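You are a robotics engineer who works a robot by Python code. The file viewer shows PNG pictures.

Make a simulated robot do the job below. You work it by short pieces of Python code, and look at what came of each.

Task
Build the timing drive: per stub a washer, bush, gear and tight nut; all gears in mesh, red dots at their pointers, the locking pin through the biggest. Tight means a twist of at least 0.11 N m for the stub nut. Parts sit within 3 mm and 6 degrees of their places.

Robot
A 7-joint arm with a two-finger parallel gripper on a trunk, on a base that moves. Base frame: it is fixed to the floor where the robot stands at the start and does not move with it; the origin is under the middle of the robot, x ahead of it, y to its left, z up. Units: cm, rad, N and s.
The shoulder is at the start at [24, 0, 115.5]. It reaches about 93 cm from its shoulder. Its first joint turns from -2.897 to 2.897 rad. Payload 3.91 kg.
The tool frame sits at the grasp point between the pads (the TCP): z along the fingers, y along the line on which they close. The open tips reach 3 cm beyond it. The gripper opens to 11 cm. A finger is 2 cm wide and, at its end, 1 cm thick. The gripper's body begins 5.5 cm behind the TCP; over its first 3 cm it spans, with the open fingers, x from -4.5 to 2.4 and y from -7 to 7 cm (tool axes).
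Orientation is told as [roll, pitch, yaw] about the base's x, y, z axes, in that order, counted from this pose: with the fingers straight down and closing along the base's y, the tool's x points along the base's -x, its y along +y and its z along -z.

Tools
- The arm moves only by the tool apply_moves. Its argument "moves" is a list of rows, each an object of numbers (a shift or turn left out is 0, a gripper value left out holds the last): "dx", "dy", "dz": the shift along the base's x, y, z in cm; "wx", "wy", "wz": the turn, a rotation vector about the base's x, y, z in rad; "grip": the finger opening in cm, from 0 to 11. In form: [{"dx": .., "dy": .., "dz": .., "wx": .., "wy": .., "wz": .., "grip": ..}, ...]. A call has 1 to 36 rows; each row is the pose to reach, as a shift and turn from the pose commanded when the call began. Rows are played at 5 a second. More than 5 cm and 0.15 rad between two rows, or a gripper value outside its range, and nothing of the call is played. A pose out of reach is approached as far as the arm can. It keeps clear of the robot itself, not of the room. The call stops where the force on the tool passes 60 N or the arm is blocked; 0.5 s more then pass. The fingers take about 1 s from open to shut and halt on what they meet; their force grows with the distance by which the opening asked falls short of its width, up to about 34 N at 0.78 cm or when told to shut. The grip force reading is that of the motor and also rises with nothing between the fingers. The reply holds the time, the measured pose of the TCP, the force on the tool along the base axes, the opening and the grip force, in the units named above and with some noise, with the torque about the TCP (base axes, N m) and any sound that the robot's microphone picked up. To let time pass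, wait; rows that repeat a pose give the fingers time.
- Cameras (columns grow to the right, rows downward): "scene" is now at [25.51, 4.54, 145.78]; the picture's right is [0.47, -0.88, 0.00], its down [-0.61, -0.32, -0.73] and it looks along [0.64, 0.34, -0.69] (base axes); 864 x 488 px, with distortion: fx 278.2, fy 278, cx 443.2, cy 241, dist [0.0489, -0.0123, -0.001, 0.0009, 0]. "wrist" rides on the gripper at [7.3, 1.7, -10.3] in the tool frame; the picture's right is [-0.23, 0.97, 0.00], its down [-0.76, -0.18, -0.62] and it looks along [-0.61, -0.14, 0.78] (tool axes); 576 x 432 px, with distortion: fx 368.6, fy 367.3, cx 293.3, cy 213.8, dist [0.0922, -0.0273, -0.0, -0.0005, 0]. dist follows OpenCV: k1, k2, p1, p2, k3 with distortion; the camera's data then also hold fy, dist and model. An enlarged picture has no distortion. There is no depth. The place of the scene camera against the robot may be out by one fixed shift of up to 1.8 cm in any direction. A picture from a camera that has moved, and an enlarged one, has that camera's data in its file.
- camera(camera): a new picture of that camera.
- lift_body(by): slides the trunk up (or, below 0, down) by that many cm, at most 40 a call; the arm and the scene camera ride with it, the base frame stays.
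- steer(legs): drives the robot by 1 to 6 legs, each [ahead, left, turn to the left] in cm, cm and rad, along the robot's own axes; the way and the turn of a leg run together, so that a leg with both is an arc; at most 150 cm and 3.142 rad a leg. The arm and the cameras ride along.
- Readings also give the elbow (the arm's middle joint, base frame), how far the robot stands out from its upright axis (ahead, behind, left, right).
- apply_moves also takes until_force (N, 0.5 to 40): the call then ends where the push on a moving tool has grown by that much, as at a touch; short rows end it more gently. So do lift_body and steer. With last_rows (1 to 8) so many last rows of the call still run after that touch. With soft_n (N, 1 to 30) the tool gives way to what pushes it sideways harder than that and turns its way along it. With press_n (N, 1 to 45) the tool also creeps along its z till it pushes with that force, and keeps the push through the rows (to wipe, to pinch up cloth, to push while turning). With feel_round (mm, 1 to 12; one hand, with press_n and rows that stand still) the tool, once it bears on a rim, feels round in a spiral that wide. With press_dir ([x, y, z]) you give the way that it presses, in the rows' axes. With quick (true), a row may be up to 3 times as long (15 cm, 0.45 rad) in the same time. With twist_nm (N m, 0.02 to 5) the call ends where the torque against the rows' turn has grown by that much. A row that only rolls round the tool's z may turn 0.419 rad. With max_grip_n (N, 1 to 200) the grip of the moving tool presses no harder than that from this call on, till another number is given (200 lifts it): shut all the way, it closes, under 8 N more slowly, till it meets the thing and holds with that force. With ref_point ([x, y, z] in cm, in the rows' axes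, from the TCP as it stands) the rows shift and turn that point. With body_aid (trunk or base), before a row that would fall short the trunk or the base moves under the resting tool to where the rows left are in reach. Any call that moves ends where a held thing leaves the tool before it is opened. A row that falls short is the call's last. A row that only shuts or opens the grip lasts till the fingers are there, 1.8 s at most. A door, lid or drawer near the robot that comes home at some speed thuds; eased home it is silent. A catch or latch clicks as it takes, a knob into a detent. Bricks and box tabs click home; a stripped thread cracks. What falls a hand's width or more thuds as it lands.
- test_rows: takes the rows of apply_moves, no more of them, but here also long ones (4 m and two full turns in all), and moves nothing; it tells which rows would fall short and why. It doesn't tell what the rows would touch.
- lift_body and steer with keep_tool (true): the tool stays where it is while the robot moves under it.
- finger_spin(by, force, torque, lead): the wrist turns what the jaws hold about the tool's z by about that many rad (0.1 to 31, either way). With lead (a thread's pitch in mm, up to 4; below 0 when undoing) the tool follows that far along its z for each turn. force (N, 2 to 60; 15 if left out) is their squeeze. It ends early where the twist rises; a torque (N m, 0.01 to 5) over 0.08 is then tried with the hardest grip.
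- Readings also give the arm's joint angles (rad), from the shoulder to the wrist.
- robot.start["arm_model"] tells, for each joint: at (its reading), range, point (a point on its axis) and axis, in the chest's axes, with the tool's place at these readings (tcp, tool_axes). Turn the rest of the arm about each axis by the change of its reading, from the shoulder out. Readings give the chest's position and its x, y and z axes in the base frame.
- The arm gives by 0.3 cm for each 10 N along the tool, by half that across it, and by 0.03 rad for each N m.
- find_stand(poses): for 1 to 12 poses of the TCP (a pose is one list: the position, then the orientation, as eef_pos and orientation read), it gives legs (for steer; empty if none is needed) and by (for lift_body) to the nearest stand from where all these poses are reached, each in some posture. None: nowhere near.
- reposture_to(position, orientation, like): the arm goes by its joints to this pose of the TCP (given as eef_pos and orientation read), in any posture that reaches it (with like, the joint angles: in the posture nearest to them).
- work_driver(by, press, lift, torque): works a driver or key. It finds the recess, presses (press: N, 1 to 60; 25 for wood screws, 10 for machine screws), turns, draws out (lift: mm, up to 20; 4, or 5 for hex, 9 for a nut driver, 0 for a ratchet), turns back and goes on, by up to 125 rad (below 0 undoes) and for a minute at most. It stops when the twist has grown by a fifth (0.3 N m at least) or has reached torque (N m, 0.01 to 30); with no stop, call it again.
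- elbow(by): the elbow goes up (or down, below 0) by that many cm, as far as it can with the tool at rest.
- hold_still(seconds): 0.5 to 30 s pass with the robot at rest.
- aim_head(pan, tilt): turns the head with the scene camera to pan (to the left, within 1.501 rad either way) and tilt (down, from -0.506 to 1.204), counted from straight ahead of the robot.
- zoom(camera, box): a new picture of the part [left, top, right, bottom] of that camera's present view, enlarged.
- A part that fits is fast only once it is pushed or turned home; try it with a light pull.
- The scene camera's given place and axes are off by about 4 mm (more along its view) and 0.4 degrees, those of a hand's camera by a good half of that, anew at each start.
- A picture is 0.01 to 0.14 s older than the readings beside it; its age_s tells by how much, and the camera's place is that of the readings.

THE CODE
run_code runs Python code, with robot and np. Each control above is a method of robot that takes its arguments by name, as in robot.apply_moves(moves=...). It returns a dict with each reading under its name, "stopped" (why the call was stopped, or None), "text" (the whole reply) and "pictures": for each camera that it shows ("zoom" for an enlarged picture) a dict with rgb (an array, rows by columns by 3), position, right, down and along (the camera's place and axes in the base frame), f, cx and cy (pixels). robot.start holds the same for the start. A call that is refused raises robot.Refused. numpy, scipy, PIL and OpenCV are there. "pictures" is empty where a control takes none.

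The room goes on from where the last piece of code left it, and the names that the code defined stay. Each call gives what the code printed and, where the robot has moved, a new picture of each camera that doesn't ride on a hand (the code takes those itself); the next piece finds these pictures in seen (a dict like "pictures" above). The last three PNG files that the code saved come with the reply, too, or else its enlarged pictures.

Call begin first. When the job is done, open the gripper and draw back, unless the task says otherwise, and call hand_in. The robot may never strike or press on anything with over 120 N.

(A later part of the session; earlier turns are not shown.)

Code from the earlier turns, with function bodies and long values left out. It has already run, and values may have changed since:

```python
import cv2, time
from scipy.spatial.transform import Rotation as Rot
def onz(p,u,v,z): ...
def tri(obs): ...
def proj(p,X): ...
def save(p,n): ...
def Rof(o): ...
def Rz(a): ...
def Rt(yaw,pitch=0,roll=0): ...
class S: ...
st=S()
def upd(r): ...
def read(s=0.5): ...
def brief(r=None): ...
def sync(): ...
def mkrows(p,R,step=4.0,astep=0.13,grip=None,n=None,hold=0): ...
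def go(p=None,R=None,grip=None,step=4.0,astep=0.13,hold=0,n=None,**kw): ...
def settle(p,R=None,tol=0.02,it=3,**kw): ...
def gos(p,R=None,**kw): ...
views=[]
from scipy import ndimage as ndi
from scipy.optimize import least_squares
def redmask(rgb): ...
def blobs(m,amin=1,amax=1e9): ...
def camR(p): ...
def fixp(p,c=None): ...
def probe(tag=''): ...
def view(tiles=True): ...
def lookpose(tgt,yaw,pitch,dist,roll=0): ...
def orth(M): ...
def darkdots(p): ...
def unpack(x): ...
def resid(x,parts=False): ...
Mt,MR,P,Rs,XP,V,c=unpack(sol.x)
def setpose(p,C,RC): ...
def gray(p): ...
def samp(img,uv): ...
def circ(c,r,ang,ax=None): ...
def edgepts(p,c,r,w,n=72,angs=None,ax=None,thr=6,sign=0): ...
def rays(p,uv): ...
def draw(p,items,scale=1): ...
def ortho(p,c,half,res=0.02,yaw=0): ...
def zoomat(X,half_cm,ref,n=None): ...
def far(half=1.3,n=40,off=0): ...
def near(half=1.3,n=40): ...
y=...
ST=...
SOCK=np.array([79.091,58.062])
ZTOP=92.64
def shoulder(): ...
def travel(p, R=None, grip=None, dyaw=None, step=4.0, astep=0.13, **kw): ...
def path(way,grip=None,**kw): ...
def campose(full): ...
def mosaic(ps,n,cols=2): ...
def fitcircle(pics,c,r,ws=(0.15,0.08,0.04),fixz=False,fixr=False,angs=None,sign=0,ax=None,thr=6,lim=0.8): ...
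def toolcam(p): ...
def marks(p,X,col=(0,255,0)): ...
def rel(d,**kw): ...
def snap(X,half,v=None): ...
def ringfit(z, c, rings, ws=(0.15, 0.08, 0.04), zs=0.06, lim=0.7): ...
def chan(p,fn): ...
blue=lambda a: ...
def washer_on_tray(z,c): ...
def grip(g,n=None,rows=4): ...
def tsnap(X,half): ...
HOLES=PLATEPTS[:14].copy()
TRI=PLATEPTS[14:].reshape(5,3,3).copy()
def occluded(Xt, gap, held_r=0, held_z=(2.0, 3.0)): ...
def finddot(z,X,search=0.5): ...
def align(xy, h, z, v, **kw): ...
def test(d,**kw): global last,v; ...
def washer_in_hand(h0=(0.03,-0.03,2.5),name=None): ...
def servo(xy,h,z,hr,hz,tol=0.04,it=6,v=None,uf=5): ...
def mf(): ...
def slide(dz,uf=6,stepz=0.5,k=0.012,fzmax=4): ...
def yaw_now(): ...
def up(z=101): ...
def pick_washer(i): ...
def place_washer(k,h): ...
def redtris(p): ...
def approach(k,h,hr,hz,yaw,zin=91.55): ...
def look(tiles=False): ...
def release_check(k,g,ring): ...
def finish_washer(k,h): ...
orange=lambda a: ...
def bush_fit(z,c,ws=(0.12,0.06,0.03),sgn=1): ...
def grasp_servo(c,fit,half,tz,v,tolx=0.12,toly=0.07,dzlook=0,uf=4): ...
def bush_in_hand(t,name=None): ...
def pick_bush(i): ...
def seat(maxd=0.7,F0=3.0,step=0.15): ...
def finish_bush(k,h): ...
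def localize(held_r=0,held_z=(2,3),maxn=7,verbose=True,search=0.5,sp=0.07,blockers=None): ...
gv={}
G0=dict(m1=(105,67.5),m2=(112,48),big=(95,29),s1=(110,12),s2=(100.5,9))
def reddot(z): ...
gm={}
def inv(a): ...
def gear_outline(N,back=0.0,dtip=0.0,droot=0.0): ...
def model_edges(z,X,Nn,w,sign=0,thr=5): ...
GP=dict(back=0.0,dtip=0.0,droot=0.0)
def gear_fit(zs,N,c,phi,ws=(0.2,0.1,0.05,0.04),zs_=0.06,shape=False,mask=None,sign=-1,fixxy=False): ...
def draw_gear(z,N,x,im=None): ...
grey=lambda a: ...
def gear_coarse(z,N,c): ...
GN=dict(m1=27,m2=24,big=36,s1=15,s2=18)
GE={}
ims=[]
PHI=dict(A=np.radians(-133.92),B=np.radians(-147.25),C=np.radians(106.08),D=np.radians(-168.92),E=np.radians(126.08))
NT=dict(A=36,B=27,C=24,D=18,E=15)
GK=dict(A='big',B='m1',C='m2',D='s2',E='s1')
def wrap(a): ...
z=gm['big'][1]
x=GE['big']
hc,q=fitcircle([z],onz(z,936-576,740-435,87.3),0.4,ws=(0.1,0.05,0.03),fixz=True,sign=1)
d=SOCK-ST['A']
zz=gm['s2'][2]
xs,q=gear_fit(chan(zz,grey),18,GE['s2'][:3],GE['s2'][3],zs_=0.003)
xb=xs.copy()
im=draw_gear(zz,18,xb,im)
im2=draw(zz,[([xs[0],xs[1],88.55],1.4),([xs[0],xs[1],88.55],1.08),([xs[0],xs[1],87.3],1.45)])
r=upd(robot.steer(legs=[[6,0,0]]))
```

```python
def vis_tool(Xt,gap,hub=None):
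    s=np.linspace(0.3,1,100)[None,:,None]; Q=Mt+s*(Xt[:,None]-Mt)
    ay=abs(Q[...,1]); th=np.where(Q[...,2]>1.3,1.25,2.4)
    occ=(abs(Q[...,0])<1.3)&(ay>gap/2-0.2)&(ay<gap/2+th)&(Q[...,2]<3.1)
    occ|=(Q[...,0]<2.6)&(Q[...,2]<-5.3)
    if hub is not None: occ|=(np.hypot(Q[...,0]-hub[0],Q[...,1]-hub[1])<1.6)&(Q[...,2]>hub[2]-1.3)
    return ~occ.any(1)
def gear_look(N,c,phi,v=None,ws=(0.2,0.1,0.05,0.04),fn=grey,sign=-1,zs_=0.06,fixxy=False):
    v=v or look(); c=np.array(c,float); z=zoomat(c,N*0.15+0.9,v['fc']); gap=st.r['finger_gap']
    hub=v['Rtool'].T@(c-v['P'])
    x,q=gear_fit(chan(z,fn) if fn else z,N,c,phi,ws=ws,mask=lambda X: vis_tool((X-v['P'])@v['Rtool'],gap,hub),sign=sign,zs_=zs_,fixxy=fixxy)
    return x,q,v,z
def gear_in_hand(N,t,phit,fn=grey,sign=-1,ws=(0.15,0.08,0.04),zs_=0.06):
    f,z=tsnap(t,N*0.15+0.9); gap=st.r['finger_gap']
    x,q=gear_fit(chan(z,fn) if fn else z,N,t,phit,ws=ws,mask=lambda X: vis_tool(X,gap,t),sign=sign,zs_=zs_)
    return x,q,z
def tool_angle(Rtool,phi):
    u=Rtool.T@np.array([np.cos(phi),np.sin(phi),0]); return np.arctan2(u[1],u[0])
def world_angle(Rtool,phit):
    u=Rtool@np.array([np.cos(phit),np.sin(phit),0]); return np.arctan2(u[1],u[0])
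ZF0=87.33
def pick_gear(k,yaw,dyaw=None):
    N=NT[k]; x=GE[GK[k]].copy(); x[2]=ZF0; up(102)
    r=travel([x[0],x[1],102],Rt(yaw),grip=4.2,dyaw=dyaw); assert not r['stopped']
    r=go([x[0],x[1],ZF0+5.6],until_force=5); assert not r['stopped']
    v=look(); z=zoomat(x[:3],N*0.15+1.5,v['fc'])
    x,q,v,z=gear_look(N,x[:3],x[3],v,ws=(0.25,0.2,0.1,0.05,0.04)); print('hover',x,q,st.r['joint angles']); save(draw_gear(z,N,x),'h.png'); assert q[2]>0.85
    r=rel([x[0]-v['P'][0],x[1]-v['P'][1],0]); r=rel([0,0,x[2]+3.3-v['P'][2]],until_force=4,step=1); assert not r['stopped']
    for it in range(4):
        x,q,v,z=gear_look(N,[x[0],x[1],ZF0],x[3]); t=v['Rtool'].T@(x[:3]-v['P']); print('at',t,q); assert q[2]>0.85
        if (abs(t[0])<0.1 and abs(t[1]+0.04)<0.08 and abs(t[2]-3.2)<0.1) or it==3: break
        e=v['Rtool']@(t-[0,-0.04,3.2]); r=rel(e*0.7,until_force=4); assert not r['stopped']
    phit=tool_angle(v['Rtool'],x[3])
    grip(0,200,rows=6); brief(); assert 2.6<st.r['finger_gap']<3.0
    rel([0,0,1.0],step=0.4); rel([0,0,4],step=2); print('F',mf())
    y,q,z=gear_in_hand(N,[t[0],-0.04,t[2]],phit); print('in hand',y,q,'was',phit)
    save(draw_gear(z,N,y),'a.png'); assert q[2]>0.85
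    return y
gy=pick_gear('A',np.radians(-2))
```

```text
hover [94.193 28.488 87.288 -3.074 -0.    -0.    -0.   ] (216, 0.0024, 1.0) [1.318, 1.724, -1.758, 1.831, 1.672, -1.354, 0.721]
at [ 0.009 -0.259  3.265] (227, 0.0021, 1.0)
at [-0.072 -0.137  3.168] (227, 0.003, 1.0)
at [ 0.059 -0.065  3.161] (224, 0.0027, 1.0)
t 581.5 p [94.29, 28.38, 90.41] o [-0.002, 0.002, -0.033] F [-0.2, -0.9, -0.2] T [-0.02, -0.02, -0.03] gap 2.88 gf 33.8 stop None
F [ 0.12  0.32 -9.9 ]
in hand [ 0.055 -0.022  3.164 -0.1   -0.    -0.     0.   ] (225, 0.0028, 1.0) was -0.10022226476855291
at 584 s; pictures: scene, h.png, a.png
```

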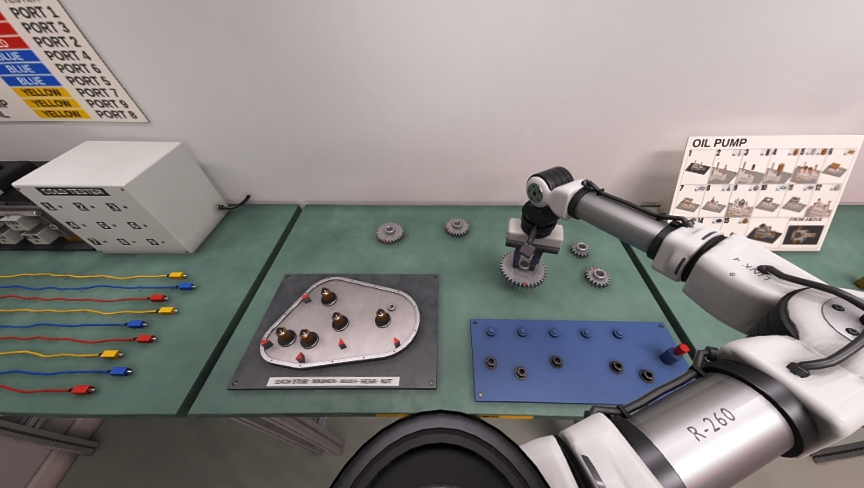

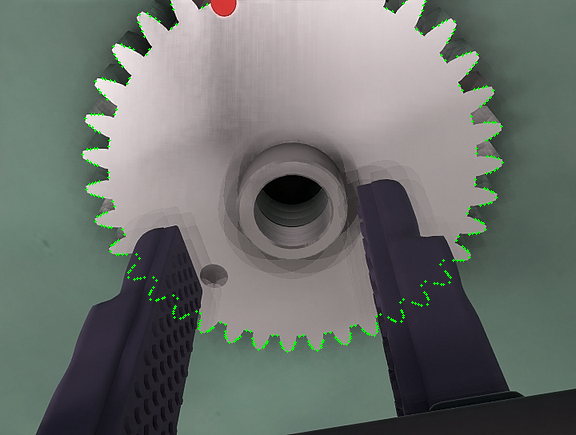

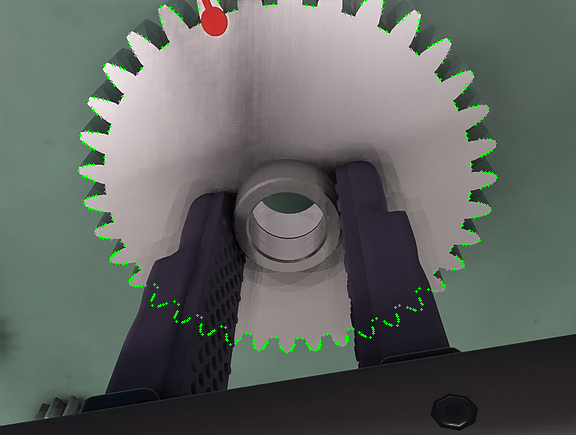

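```python
def gear_state(k,gy,verbose=False):
    N=NT[k]; v=localize(N*0.15+0.3,(gy[2]-0.05,gy[2]+1.45),verbose=verbose,search=0.6); assert v['ok']
    h=np.array([gy[0],gy[1],gy[2]+1.4]); b=v['P']+v['Rtool']@h
    return v,b,world_angle(v['Rtool'],gy[3])
def move_gear(d,dphi,gy,**kw):
    # shift the gear by d and turn it about its own axis
    h=np.array([gy[0],gy[1],gy[2]]); R2=Rz(dphi)@st.cR
    return go(st.cp+np.array(d)+st.cR@h-R2@h,R2,**kw)
def gear_servo(k,gy,zb,phi,tol=0.04,tola=0.003,it=6,xy=None):
    xy=ST[k] if xy is None else xy
    for i in range(it):
        v,b,a=gear_state(k,gy); e=np.array([*xy,zb])-b; ea=wrap(phi-a)
        print('  gear e',e,'deg',round(np.degrees(ea),2),'nf',v['nf'],'F',st.r['mean force'])
        if (np.hypot(*e[:2])<tol and abs(ea)<tola and abs(e[2])<0.15) or i==it-1: return v,b,a
        g=0.9 if np.hypot(*e[:2])>0.15 else 0.7
        r=move_gear([e[0]*g,e[1]*g,e[2] if abs(e[2])>0.1 else 0],ea*0.9 if abs(ea)>tola*0.7 else 0,gy,until_force=5,step=0.5)
        if r['stopped']: print('  stop',r['ft_force'])
def gear_approach(k,gy,phi,dyaw=None):
    up(103); yaw=yaw_now()+wrap(phi-world_angle(st.cR,gy[3])); R=Rt(yaw); h=np.array([gy[0],gy[1],gy[2]+1.4]); o=R@h
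    r=travel([ST[k][0]-o[0],ST[k][1]-o[1],103],R,dyaw=dyaw,step=3); assert not r['stopped']
    r=go([st.cp[0],st.cp[1],ZTOP+1.2+h[2]],until_force=4); assert not r['stopped']; print(st.r['joint angles'])
    v,b,a=gear_state(k,gy,True); print(b-[*ST[k],0],np.degrees(a))
    return v
v=gear_approach('A',gy,PHI['A'])
y,q,z=gear_in_hand(36,gy[:3],gy[3],fn=None,sign=0,ws=(0.06,0.04)); print(y,q)
mosaic([marks(v['fc'],np.vstack([HOLES,TRI.reshape(-1,3)])),draw_gear(z,36,y)],'m.png')
```

```text
[0.759, 1.847, -1.623, 2.295, 1.749, -1.344, 1.011]
localize: none 0
Traceback (most recent call last):
  File "code54", line 25, in <module>
    v=gear_approach('A',gy,PHI['A'])
  File "code54", line 23, in gear_approach
    v,b,a=gear_state(k,gy,True); print(b-[*ST[k],0],np.degrees(a))
          ~~~~~~~~~~^^^^^^^^^^^
  File "code54", line 3, in gear_state
    N=NT[k]; v=localize(N*0.15+0.3,(gy[2]-0.05,gy[2]+1.45),verbose=verbose,search=0.6); assert v['ok']
                                                                                               ~^^^^^^
AssertionError
at 591 s; pictures: scene
```

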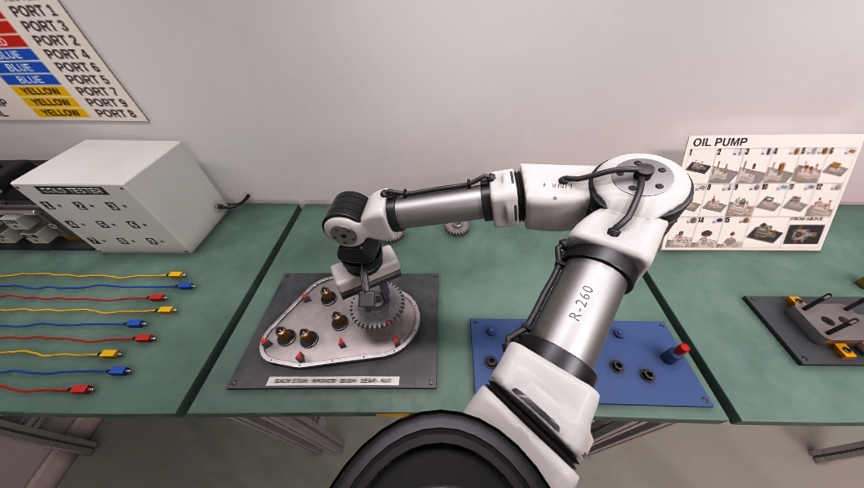

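```python
v=look(); f=v['fc']
im=draw(f,[([*ST[k],91.53],0.945) for k in ST]); g=dict(f); g['rgb']=im
save(cv2.resize(marks(g,np.vstack([HOLES,TRI.reshape(-1,3)]),(0,255,255)),None,fx=2,fy=2),'w.png'); print(v['P'])
```

```text
[75.799 59.087 98.307]
at 592 s; pictures: scene, w.png
```

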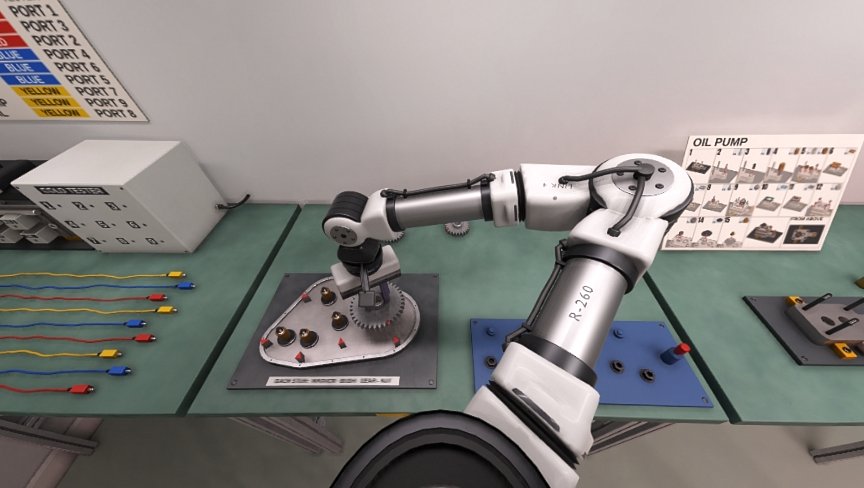

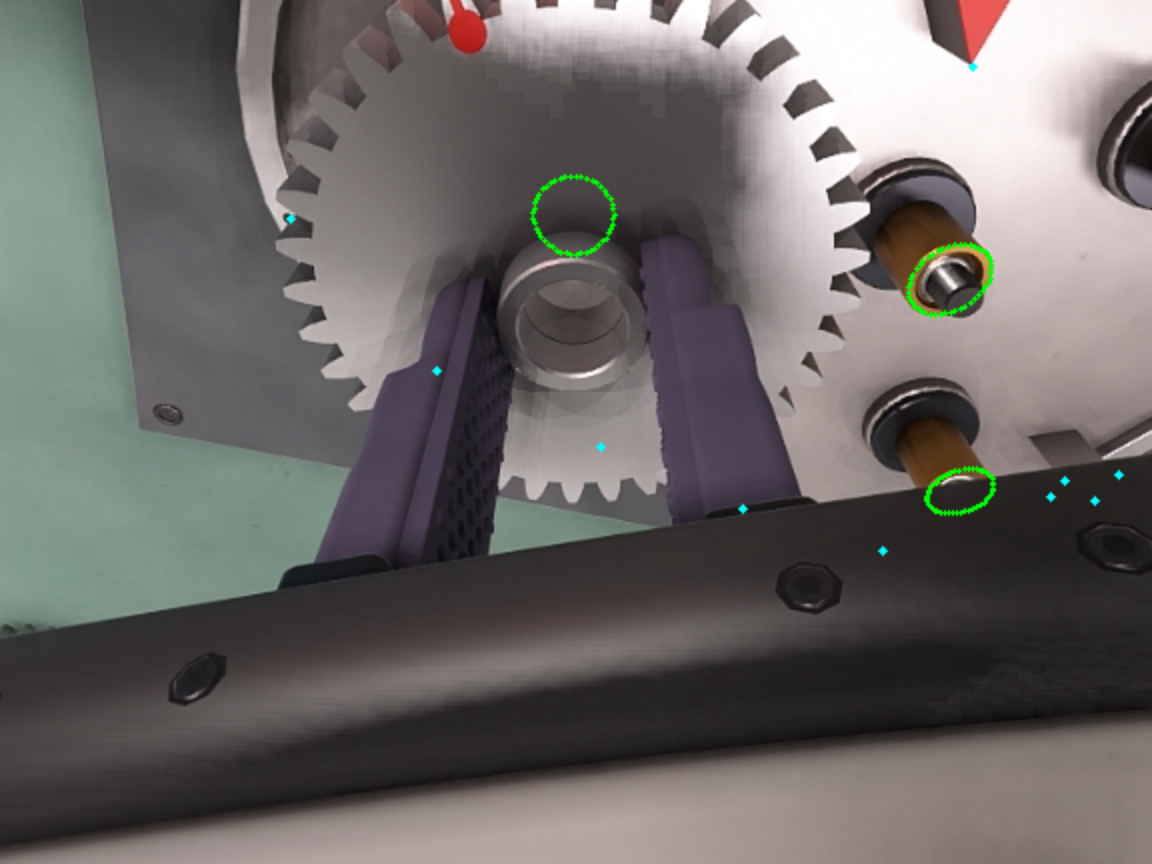

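```python
zs=zoomat(onz(f,84,207,86.5),1.5,f)
s0=onz(f,84,207,86.5); print(s0)
guess=[s0,onz(views[5]['fc'],1185-1152,446-432,86.5),onz(views[5]['fc'],1333-1152,688-432,86.5),onz(views[2]['fc'],1181-1152,120,86.5),onz(views[2]['fc'],1718-1152,116,86.5),onz(views[0]['fc'],161,260,86.5)]
print(np.array(guess))
ims=[zs['rgb']]
for g in guess[:5]:
    row=[]
    for vv in views:
        for p in vv['zc']+[vv['fc']]:
            if (g-p['position'])@p['along']<5: continue
            uv=proj(p,g)[0]
            if 12<uv[0]<564 and 12<uv[1]<420 and not occluded(vv['R'].T@(g-vv['p']),11):
                row.append(cv2.resize(ortho(p,g,1.0,0.02),(100,100))); break
    print(len(row)); ims.append(np.hstack((row+[np.zeros((100,100,3),np.uint8)]*10)[:10]))
save(np.vstack(ims[1:]),'m.png'); save(zs,'z.png')
```

```text
[90.993 50.122 86.5  ]
[[90.993 50.122 86.5  ]
 [83.27  88.458 86.5  ]
 [57.726 83.468 86.5  ]
 [90.941 50.251 86.5  ]
 [57.959 83.565 86.5  ]
 [91.07  50.106 86.5  ]]
4
2
2
4
2
at 592 s; pictures: m.png, z.png
```

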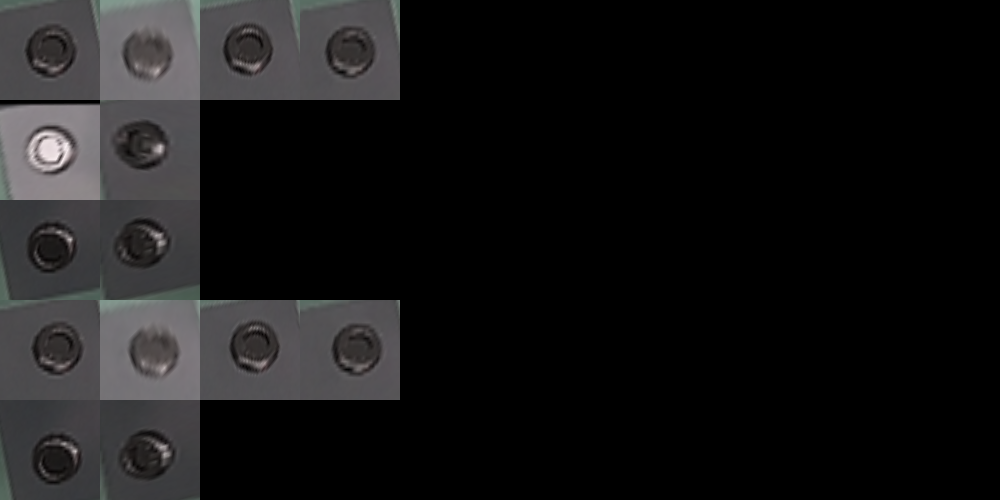

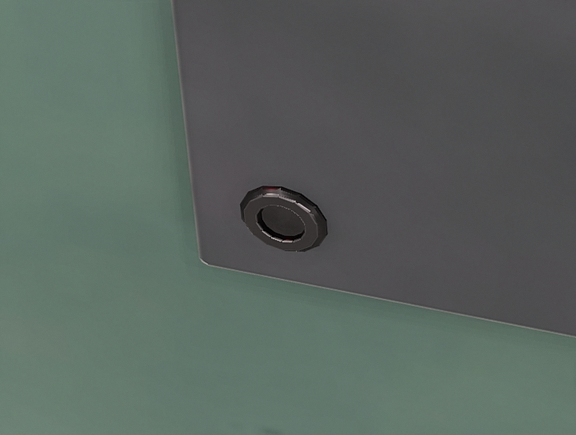

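```python
GEARED=set()
def localize(held_r=0,held_z=(2,3),maxn=7,verbose=True,search=0.5,sp=0.07,boss=True):
    v=look(); f=v['fc']; gap=st.r['finger_gap']; obs=[]; cand=[]
    def seen_(x):
        if (x-f['position'])@f['along']<3: return False
        u=proj(f,x)[0]
        if not(8<u[0]<568 and 5<u[1]<420): return False
        if occluded(v['Rtool'].T@(x-v['P']),gap,held_r,held_z): return False
        if x[2]<90:
            for k in GEARED:
                for zz in (88.83,90.23):
                    q=x+(f['position']-x)*(zz-x[2])/(f['position'][2]-x[2])
                    if np.linalg.norm(q[:2]-ST[k])<NT[k]*0.15+0.55: return False
        return True
    for X in list(TRI)+[h[None] for h in HOLES]:
        if all(seen_(x) for x in X): cand.append((np.linalg.norm(X.mean(0)-v['P'])-(4 if len(X)==3 else 0),X,None))
    if boss:
        for k in ST:
            if k in GEARED: continue
            c=np.array([*ST[k],87.928]); a=near(1.25,30)(f,c); ok=np.array([seen_(x) for x in circ(c,1.792,a)])
            if ok.sum()>=18: cand.append((np.linalg.norm(c-v['P'])+8,c[None],a[ok]))
    cand.sort(key=lambda a:a[0]); nf=0; names=''
    for _,X,a in cand:
        if nf>=maxn: break
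        if a is not None:
            z=zoomat(X[0],2.4,f); y,q=fitcircle([z],X[0],1.792,ws=(0.22,0.1,0.05,0.03),fixz=True,fixr=True,angs=a,sign=1,lim=0.35)
            if q[0]>=0.8*len(a) and q[2]>0.85:
                u=proj(z,y[:3])[0]; obs.append((X[0],(u[0]-z['cx'])/z['f'],(u[1]-z['cy'])/z['f'],0.012)); nf+=1; names+='b'
            continue
        z=zoomat(X.mean(0),1.8,f)
        if len(X)==1:
            u=finddot(z,X[0],search)
            if u is not None: obs.append((X[0],(u[0]-z['cx'])/z['f'],(u[1]-z['cy'])/z['f'],0.006)); nf+=1; names+='h'
        else:
            try: us=redtris(z)
            except Exception: us=[]
            for k in range(0,len(us),3):
                Q=np.array([onz(z,*u,X[0,2]) for u in us[k:k+3]]); Q0=Q-Q.mean(0)+X.mean(0)
                if not np.linalg.norm(Q.mean(0)-X.mean(0))<search+0.2: continue
                D=np.linalg.norm(Q0[:,None]-X[None],axis=2)
                if not D.min(1).max()<0.07: continue
                for u,j in zip(us[k:k+3],D.argmin(1)): obs.append((X[j],(u[0]-z['cx'])/z['f'],(u[1]-z['cy'])/z['f'],0.008))
                nf+=1; names+='t'
    v['nf']=names
    if nf<1: print('localize: none',len(cand)); v['ok']=False; return v
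    XX=np.array([o[0] for o in obs]); UU=np.array([o[1:3] for o in obs]); SG=np.array([o[3] for o in obs])[:,None]
    def res(x,only=False):
        Rr=Rot.from_rotvec(x[3:]).as_matrix()@v['Rtool']; C=v['P']+x[:3]+Rr@Mt; d=(XX-C)@(Rr@MR)
        e=(d[:,:2]/d[:,2:]-UU)*d[:,2:]
        if only: return e
        return np.concatenate([(e/SG).ravel(),x[:3]/sp,x[3:]/0.001])
    s=least_squares(res,np.zeros(6),loss='soft_l1',x_scale='jac'); e=res(s.x,True)
    v['dP']=s.x[:3]; v['P']=v['P']+s.x[:3]; v['Rtool']=Rot.from_rotvec(s.x[3:]).as_matrix()@v['Rtool']
    v['fc']=setpose(v['full'],v['P']+v['Rtool']@Mt,v['Rtool']@MR); v['ok']=True
    st.cp=v['P'].copy(); st.cR=v['Rtool'].copy()
    if verbose: print('loc',names,'of',len(cand),'rms',round(float(np.sqrt((e**2).mean())),4),'dP',s.x[:3],'dR',s.x[3:]*1000,'P',v['P'],'tilt',v['Rtool'][:2,2]*1000)
    return v
v,b,a=gear_state('A',gy,True); print(b-[*ST['A'],0],np.degrees(a))
y,q,z=gear_in_hand(36,gy[:3],gy[3],fn=None,sign=0,ws=(0.06,0.04)); print(y,q)
move_gear([*(ST['A']-b[:2]),92.95-b[2]],wrap(PHI['A']-a),gy,until_force=4,step=0.5)
v,b,a=gear_state('A',gy,True); print(b-[*ST['A'],0],np.degrees(a))
```

```text
loc b of 1 rms 0.0009 dP [-0.036  0.032  0.011] dR [0.096 0.062 0.109] P [75.763 59.12  98.318] tilt [-3.273  5.396]
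[ 0.122  0.163 93.754] -134.22920276859793
[ 0.052 -0.021  3.166 -0.1   -0.    -0.     0.   ] (221, 0.0027, 0.99)
loc tb of 2 rms 0.0042 dP [0.034 0.022 0.012] dR [0.055 0.044 0.134] P [75.457 58.907 97.744] tilt [-3.202  5.583]
[-0.183 -0.05  93.18 ] -133.69677891508982
at 594 s; pictures: scene, 1307_zoom.png, 1311_zoom.png, 1312_zoom.png
```

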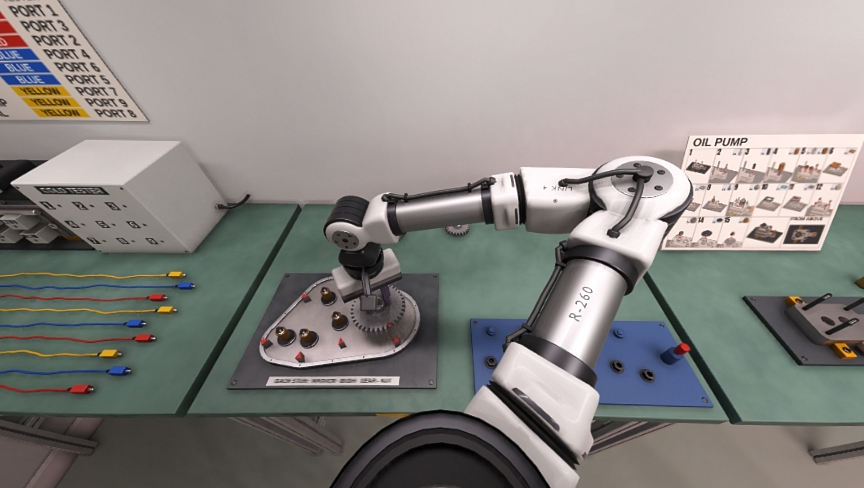

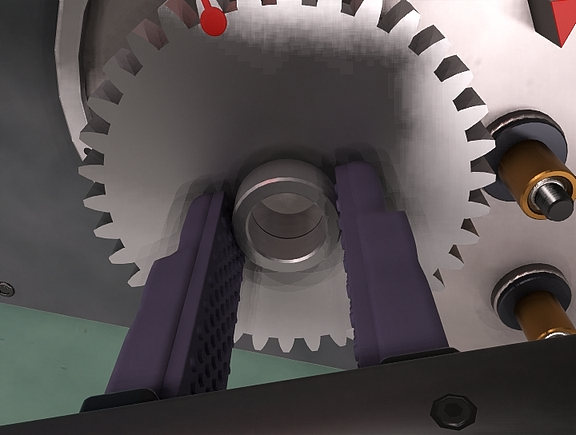

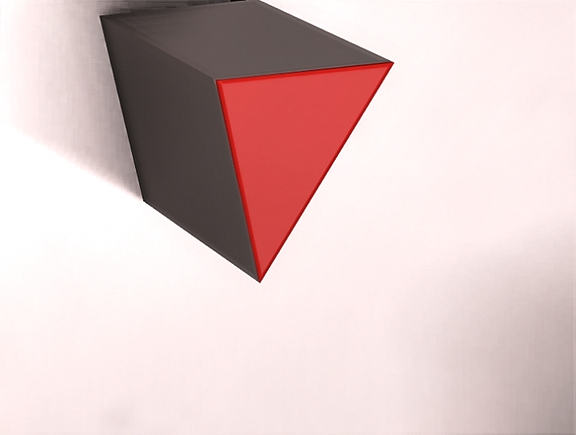

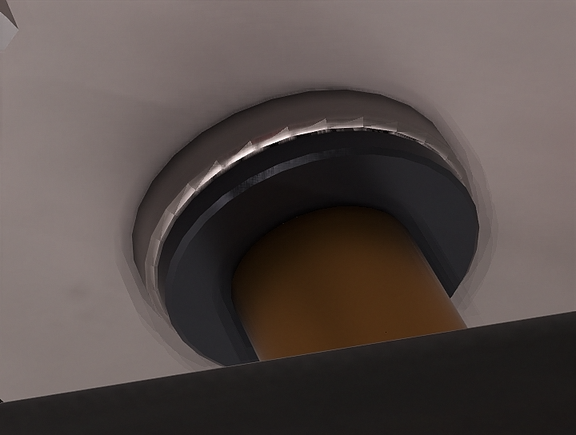

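```python
r=move_gear([*((ST['A']-b[:2])*0.7),91.85-b[2]],0,gy,until_force=4,step=0.4); print(r['stopped'])
v,b,a=gear_servo('A',gy,91.78,PHI['A'])
F0=mf(); print(F0)
r=rel([0,0,-0.7],until_force=6,step=0.15); brief(); print(mf()-F0)
v,b,a=gear_state('A',gy,True); print(b-[*ST['A'],0],np.degrees(a))
save(v['fc'],'w.png')
```

```text
None
  gear e [0.103 0.086 0.001] deg -0.24 nf tb F [0.01, 0.14, -9.81]
  gear e [-0.03   0.058  0.007] deg -0.23 nf tb F [-0.19, -0.46, -10.14]
  gear e [ 0.     0.041 -0.053] deg 0.22 nf tb F [0.5, 0.25, -9.43]
  gear e [ 0.002  0.043 -0.053] deg 0.22 nf tb F [-0.41, 0.04, -9.58]
  gear e [-0.029  0.042 -0.041] deg -0.22 nf tb F [0.44, -0.01, -9.65]
  gear e [-0.03   0.043 -0.044] deg -0.23 nf tb F [-0.03, 0.19, -9.84]
[-0.05 -0.25 -9.93]
t 602.9 p [75.59, 58.91, 95.59] o [0.002, -0.005, 0.702] F [2.8, -0.3, -9.8] T [-0.01, -0.13, 0.01] gap 2.88 gf 34.0 stop None
[2.2  0.36 0.83]
loc thb of 3 rms 0.0044 dP [ 0.014 -0.035 -0.026] dR [ 0.215 -0.157 -0.015] P [75.555 58.97  95.608] tilt [2.787 4.119]
[-0.058  0.007 91.044] -133.98403855861892
at 604 s; pictures: scene, w.png
```

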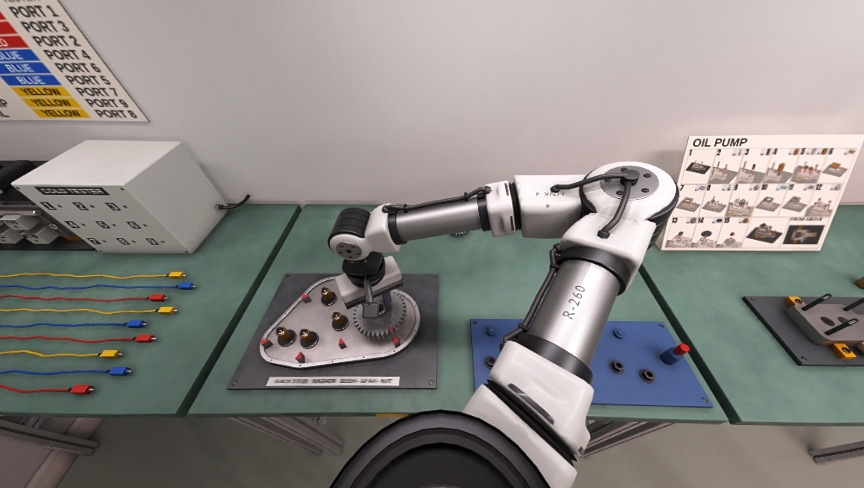

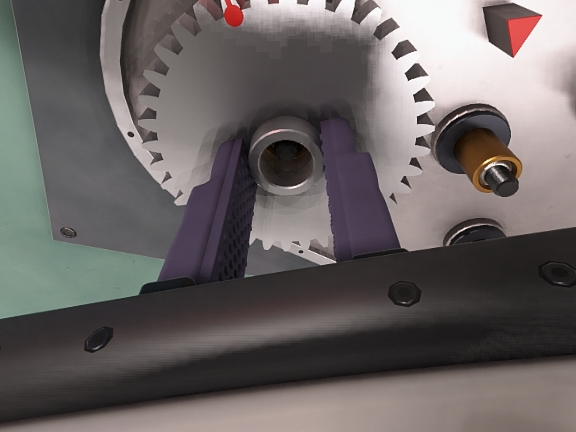

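```python
def gslide(gy,F0,zend,stepz=0.5,k=0.01,fz=4):
    hb=gy[2]+1.4
    while st.cp[2]-hb>zend+0.03:
        F=mf()-F0
        if F[2]>fz: print('  contact',F,st.cp[2]-hb); return False
        s=min(stepz,st.cp[2]-hb-zend); lat=np.clip(F[:2]*k,-0.08,0.08)*(np.hypot(*F[:2])>1.5)
        r=rel([lat[0],lat[1],-s],until_force=7,step=0.2); print('  slide F',F,'bottom',round(st.cp[2]-hb,2),'stop' if r['stopped'] else '')
        if r['stopped']: return False
    return True
print(gslide(gy,F0,89.15))
v,b,a=gear_state('A',gy,True); print(b-[*ST['A'],0],np.degrees(a),st.r['mean force'])
ea=wrap(PHI['A']-a)
if abs(ea)>0.003: move_gear([0,0,0],ea*0.8,gy)
print(seat(maxd=1.1,F0=0.5))
v,b,a=gear_state('A',gy,True); print(b-[*ST['A'],0],np.degrees(a),st.r['mean force'])
```

```text
slide F [2.2  0.51 0.73] bottom 90.54 
  slide F [ 1.27 -0.43  0.8 ] bottom 90.04 
  slide F [1.82 0.43 0.5 ] bottom 89.54 
  slide F [-0.18  0.43  0.32] bottom 89.15 
True
loc hb of 2 rms 0.0026 dP [0.076 0.036 0.008] dR [-0.264 -0.188  0.669] P [75.7   58.954 93.754] tilt [-1.046  3.315]
[ 0.069 -0.013 89.19 ] -134.04100595109168 [-1.62, 0.87, -9.45]
  seat [-0.12  0.8   2.84] 0.75 z 93.49
True
loc hb of 2 rms 0.0013 dP [-0.029  0.07  -0.071] dR [-0.039  0.008  0.251] P [75.671 59.041 93.425] tilt [ 2.651 -0.547]
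[ 0.057  0.056 88.861] -134.08328440014958 [-0.8, 0.82, 2.4]
at 617 s; pictures: scene, 1364_zoom.png, 1378_zoom.png, 1379_zoom.png
```

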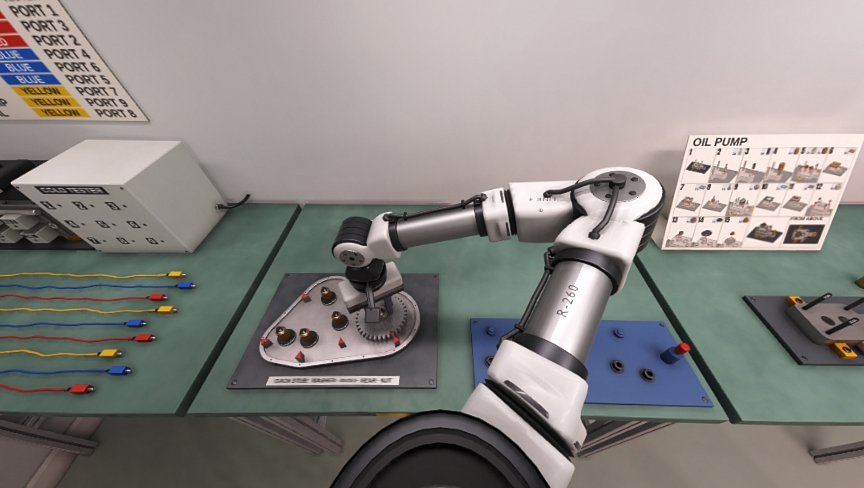

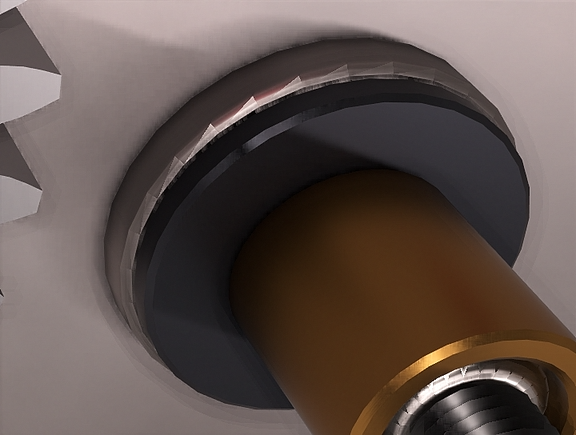

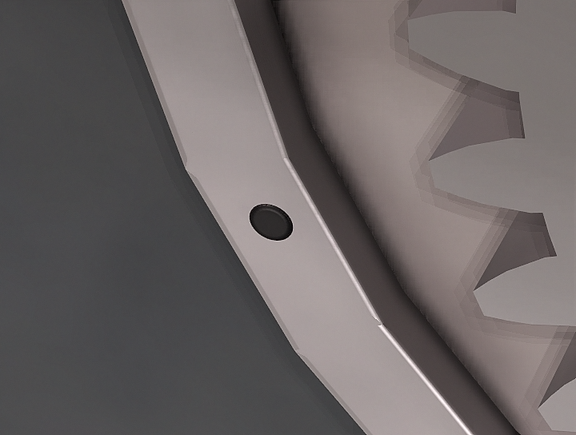

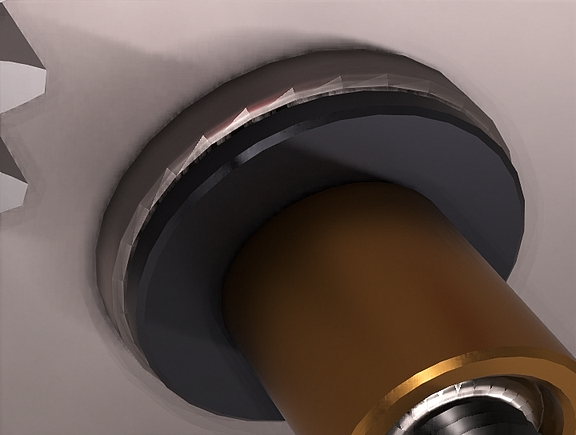

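```python
GA={}
def measure_gears(ks,v=None,name='m.png'):
    v=v or localize(); ims=[]
    for k in ks:
        phi=GA[k][3] if k in GA else PHI[k]
        x,q,v,z=gear_look(NT[k],[*ST[k],90.23],phi,v,ws=(0.12,0.06,0.04),fn=None,sign=0,zs_=0.05)
        GA[k]=x; print(k,'off',x[:2]-ST[k],'z',round(x[2],3),'deg',round(np.degrees(wrap(x[3]-PHI[k])),2),q); ims.append(draw_gear(z,NT[k],x))
    if name: mosaic(ims,name,3)
    return v
def release_gear(k):
    grip(3.8); r=rel([0,0,3.5],until_force=5,step=1); assert not r['stopped']; GEARED.add(k)
    go([st.cp[0],st.cp[1],102]); go(grip=9,hold=3)
release_gear('A'); v=measure_gears('A'); save(v['fc'],'w.png')
```

```text
WARN off target [-0.131  0.069 -0.685] time_s: 621.5
eef_pos: [75.54, 59.11, 96.24]
orientation: [0.007, -0.006, 0.701]
ft_force: [-0.5, 0.3, -0.5]
ft_torque: [-0.01, -0.01, 0.04]
finger_gap: 3.76
gripper_force: 0.1
joint angles: [0.749, 1.817, -1.67, 2.302, 1.691, -1.326, 1.026]
elbow: [77.47, 23.63, 124.72]
joints allow a turn about the tool's z of: [1.92, -4.014]
trunk travel left (down, up): [-67.9, 0.4]
robot x, y, heading: [22.43, 33.95, 0.203]
stands out: [61.9, 34.0, 34.0, 34.0]
chest position: [36.23, 36.9, 116.39]
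chest axes: [[0.9798, 0.2, 0.0], [-0.2, 0.9798, 0.0], [0.0, 0.0, 1.0]]
head pan, tilt: [0.002, 0.801]
loc hhhhbb of 6 rms 0.0022 dP [ 0.061 -0.007  0.007] dR [ 0.001  0.13  -0.171] P [ 75.604  59.241 102.06 ] tilt [0.041 8.09 ]
A off [0.062 0.02 ] z 90.245 deg -0.0 (270, 0.003, 1.0)
at 625 s; pictures: scene, m.png, w.png
```

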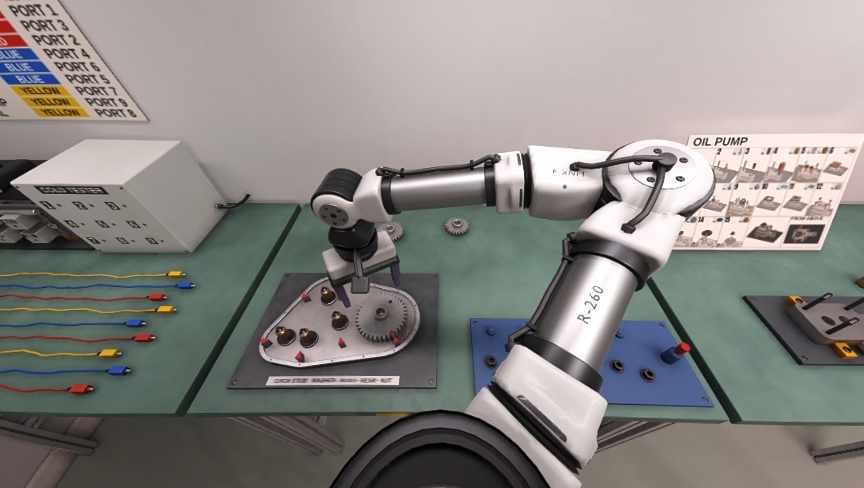

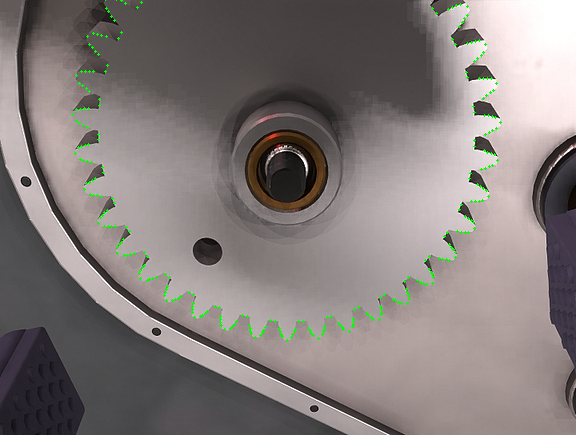

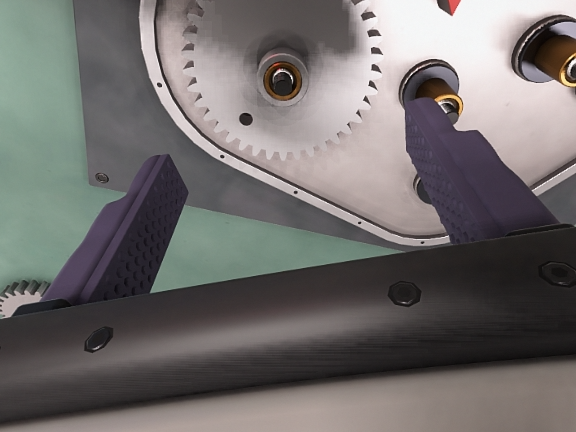

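```python
def mesh_phi(k,nb,ck=None):
    ck=ST[k] if ck is None else ck; x=GA[nb]; d=ck-x[:2]; al=np.arctan2(d[1],d[0])
    pn=(al-x[3])*NT[nb]/(2*np.pi); pk=(al+np.pi-PHI[k])*NT[k]/(2*np.pi)
    e=(pn+pk)%1-0.5
    return PHI[k]+e*2*np.pi/NT[k]
print(np.degrees(mesh_phi('B','A')))
gy=pick_gear('B',np.radians(10.7)); F0=mf()
phi=mesh_phi('B','A'); v=gear_approach('B',gy,phi)
y,q,z=gear_in_hand(27,gy[:3],gy[3],fn=None,sign=0,ws=(0.06,0.04)); print(y,q)
save(marks(v['fc'],np.vstack([HOLES,TRI.reshape(-1,3)])),'w.png')
```

```text
-146.31003223333093
hover [104.263  67.216  87.234   3.026  -0.     -0.     -0.   ] (210, 0.0023, 1.0) [0.291, 1.655, -1.789, 1.112, 1.742, -1.417, 0.812]
at [ 0.016 -0.137  3.665] (194, 0.0014, 1.0)
at [ 0.015 -0.039  3.167] (193, 0.0019, 1.0)
t 637.5 p [104.16, 67.36, 90.41] o [-0.005, 0.0, 0.186] F [-0.2, 0.6, 0.8] T [0.16, 0.05, 0.0] gap 2.87 gf 34.2 stop None
F [-0.13  0.16 -5.32]
in hand [ 0.01  -0.021  3.177  0.302 -0.    -0.     0.   ] (173, 0.0033, 0.99) was 0.3011275230762043
[0.469, 1.803, -1.635, 2.178, 1.728, -1.388, 0.998]
loc hhhhb of 6 rms 0.0158 dP [-0.001  0.048 -0.06 ] dR [-0.214  0.111  0.208] P [72.97  67.866 98.307] tilt [-0.357 -2.841]
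[-0.002 -0.175 93.73 ] -146.39290757754264
[ 0.009 -0.021  3.182  0.302 -0.     0.     0.   ] (160, 0.0044, 0.96)
at 647 s; pictures: scene, h.png, a.png, w.png
```

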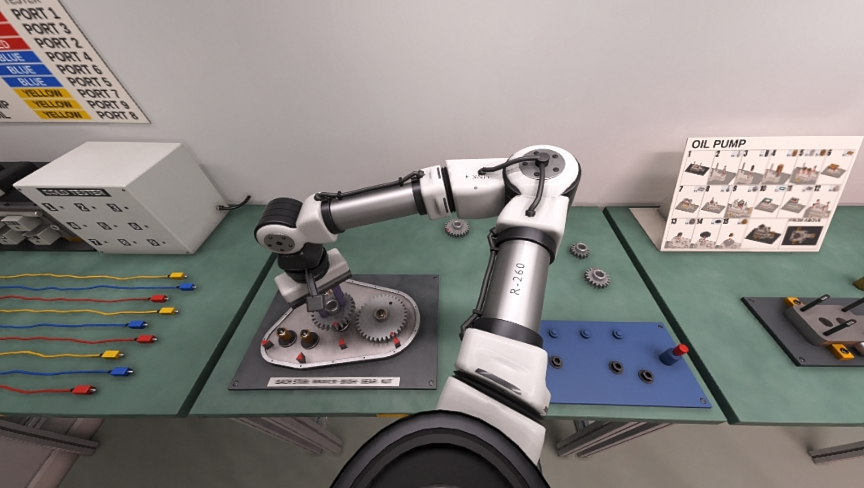

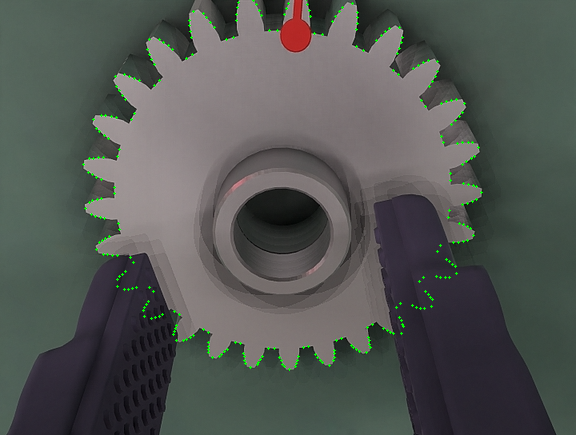

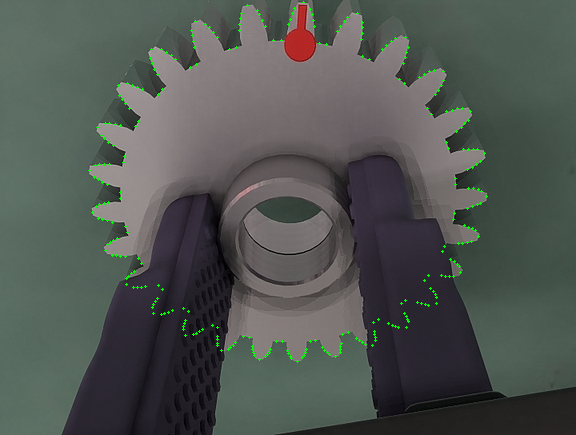

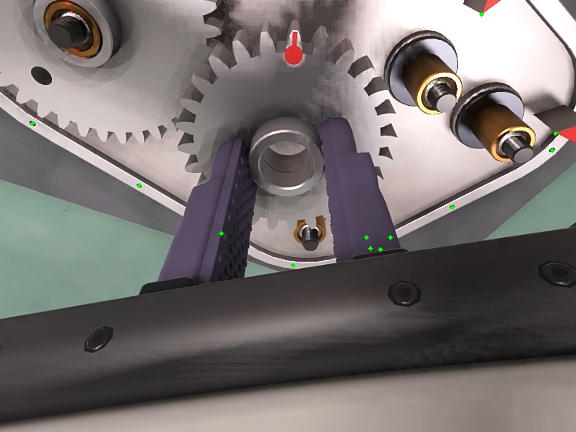

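```python
def gear_enter(k,gy,nb,F0):
    phi=mesh_phi(k,nb) if nb else PHI[k]
    v,b,a=gear_state(k,gy)
    r=move_gear([*((ST[k]-b[:2])*0.8),92.95-b[2]],wrap(phi-a)*0.8,gy,until_force=4,step=0.5); assert not r['stopped']
    v,b,a=gear_state(k,gy); assert np.hypot(*(ST[k]-b[:2]))<0.35
    r=move_gear([*((ST[k]-b[:2])*0.7),91.85-b[2]],0,gy,until_force=4,step=0.4); assert not r['stopped']
    v,b,a=gear_servo(k,gy,91.78,phi,tol=0.05,tola=0.006,it=5)
    r=rel([0,0,-0.7],until_force=6,step=0.15); F=mf()-F0; print('entered',r['stopped'],F); assert not r['stopped'] and F[2]<4
    assert gslide(gy,F0,90.5)
    for i in range(4):
        v,b,a=gear_state(k,gy); phi=mesh_phi(k,nb,b[:2]); ea=wrap(phi-a); F=np.array(st.r['mean force'])-F0
        print('phase',b-[*ST[k],0],'deg err',round(np.degrees(ea),2),'cm',round(ea*NT[k]*0.15,3),F,v['nf'])
        if abs(ea)*NT[k]*0.15<0.02 or i==3: break
        move_gear([0,0,0],ea*0.8,gy)
    return v
v=gear_enter('B',gy,'A',F0)
mp=ST['B']+(ST['A']-ST['B'])*27/63
save(zoomat([*mp,90.6],2.2,v['fc']),'z.png')
```

```text
gear e [-0.098 -0.058 -0.044] deg 0.12 nf hhb F [-0.22, 0.24, -5.25]
  gear e [ 0.013  0.01  -0.023] deg 0.11 nf hhhb F [-0.23, 0.09, -5.14]
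entered None [-0.04  0.32 -0.63]
  slide F [ 0.14  0.26 -0.65] bottom 90.6 
  slide F [-0.12  0.1  -0.05] bottom 90.5 
phase [-0.07   0.005 90.604] deg err 1.12 cm 0.079 [2.03 0.77 0.09] hb
phase [-0.071  0.005 90.528] deg err 0.12 cm 0.009 [2.57 0.45 0.63] hb
at 657 s; pictures: scene, z.png
```

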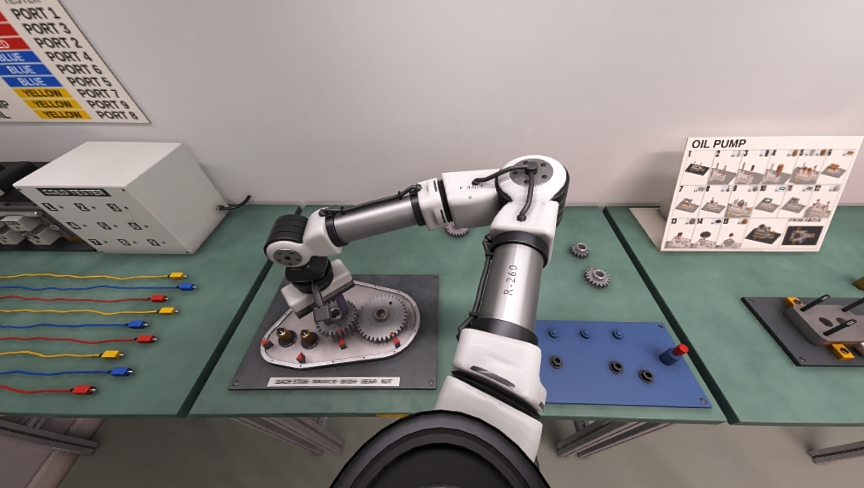

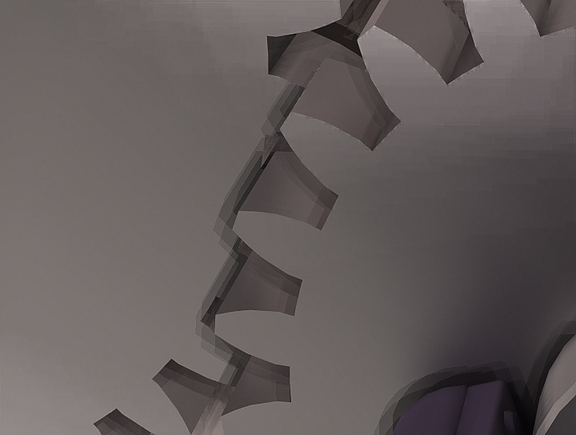

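```python
r=rel([0,0,-0.6],until_force=4,step=0.1); print(r['stopped'],mf()-F0)
v,b,a=gear_state('B',gy); print(b-[*ST['B'],0],np.degrees(wrap(a-PHI['B'])))
save(zoomat([*mp,90.6],2.2,v['fc']),'z.png')
```

```text
None [ 0.06  0.38 -0.62]
[-0.04   0.019 89.912] 1.7545619602795448
at 660 s; pictures: scene, z.png
```

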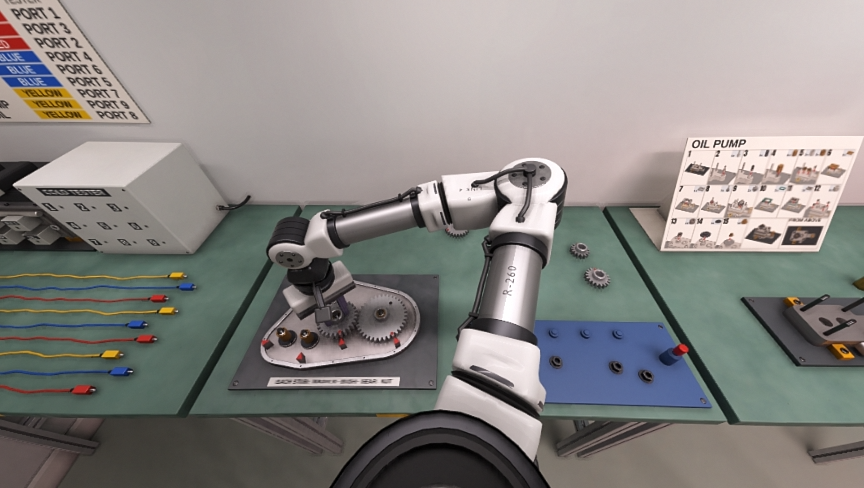

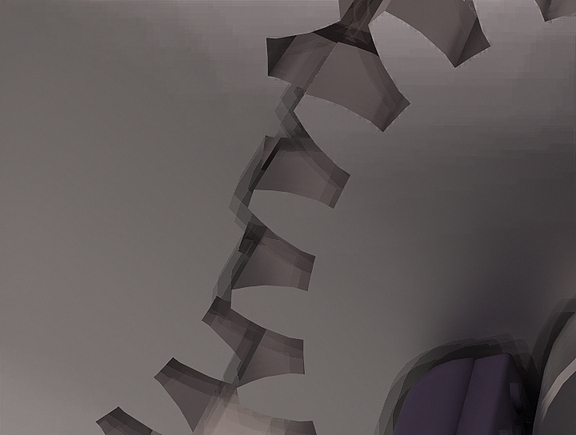

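```python
def gear_finish(k,gy,F0):
    assert gslide(gy,F0,89.15)
    for i in range(4):
        v,b,a=gear_state(k,gy); ea=wrap(PHI[k]-a); F=np.array(st.r['mean force'])-F0; e=ST[k]-b[:2]
        print('trim',-e,'deg',round(np.degrees(-ea),2),F,st.r['ft_torque'],v['nf'])
        if abs(ea)<np.radians(0.45) or i==3: break
        r=move_gear([*(e*0.6),0],np.clip(ea*0.8,-0.02,0.02),gy,until_force=6)
    ok=seat(maxd=1.0,F0=F0[2]+2.5); v,b,a=gear_state(k,gy); print('seated',ok,b-[*ST[k],0],round(np.degrees(wrap(a-PHI[k])),2))
    assert ok and abs(b[2]-88.85)<0.15
    release_gear(k)
_go=go
gear_finish('B',gy,F0); v=measure_gears('AB')
```

```text
slide F [-0.08 -0.12 -0.18] bottom 89.41 
  slide F [2.48 0.35 1.14] bottom 89.15 
trim [-0.068  0.012] deg 1.73 [ 0.18  0.15 -0.04] [-0.01, 0.01, -0.03] hb
trim [-0.014 -0.002] deg 0.87 [ 0.12  0.26 -0.12] [0.0, 0.02, -0.02] h
trim [-0.022  0.025] deg 0.26 [ 0.3   0.42 -0.36] [-0.01, 0.0, -0.01] hb
  seat [-0.36 -0.21  2.45] 0.6 z 93.48
seated True [ 0.028 -0.053 88.882] 0.32
loc tthhhhh of 10 rms 0.0053 dP [-0.044  0.032 -0.01 ] dR [-0.709 -0.282 -0.296] P [ 72.878  68.025 101.858] tilt [ 0.073 -2.826]
A off [0.067 0.005] z 90.252 deg 0.09 (199, 0.0025, 1.0)
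B off [ 0.053 -0.046] z 90.244 deg 0.46 (260, 0.0031, 0.96)
at 679 s; pictures: scene, m.png
```

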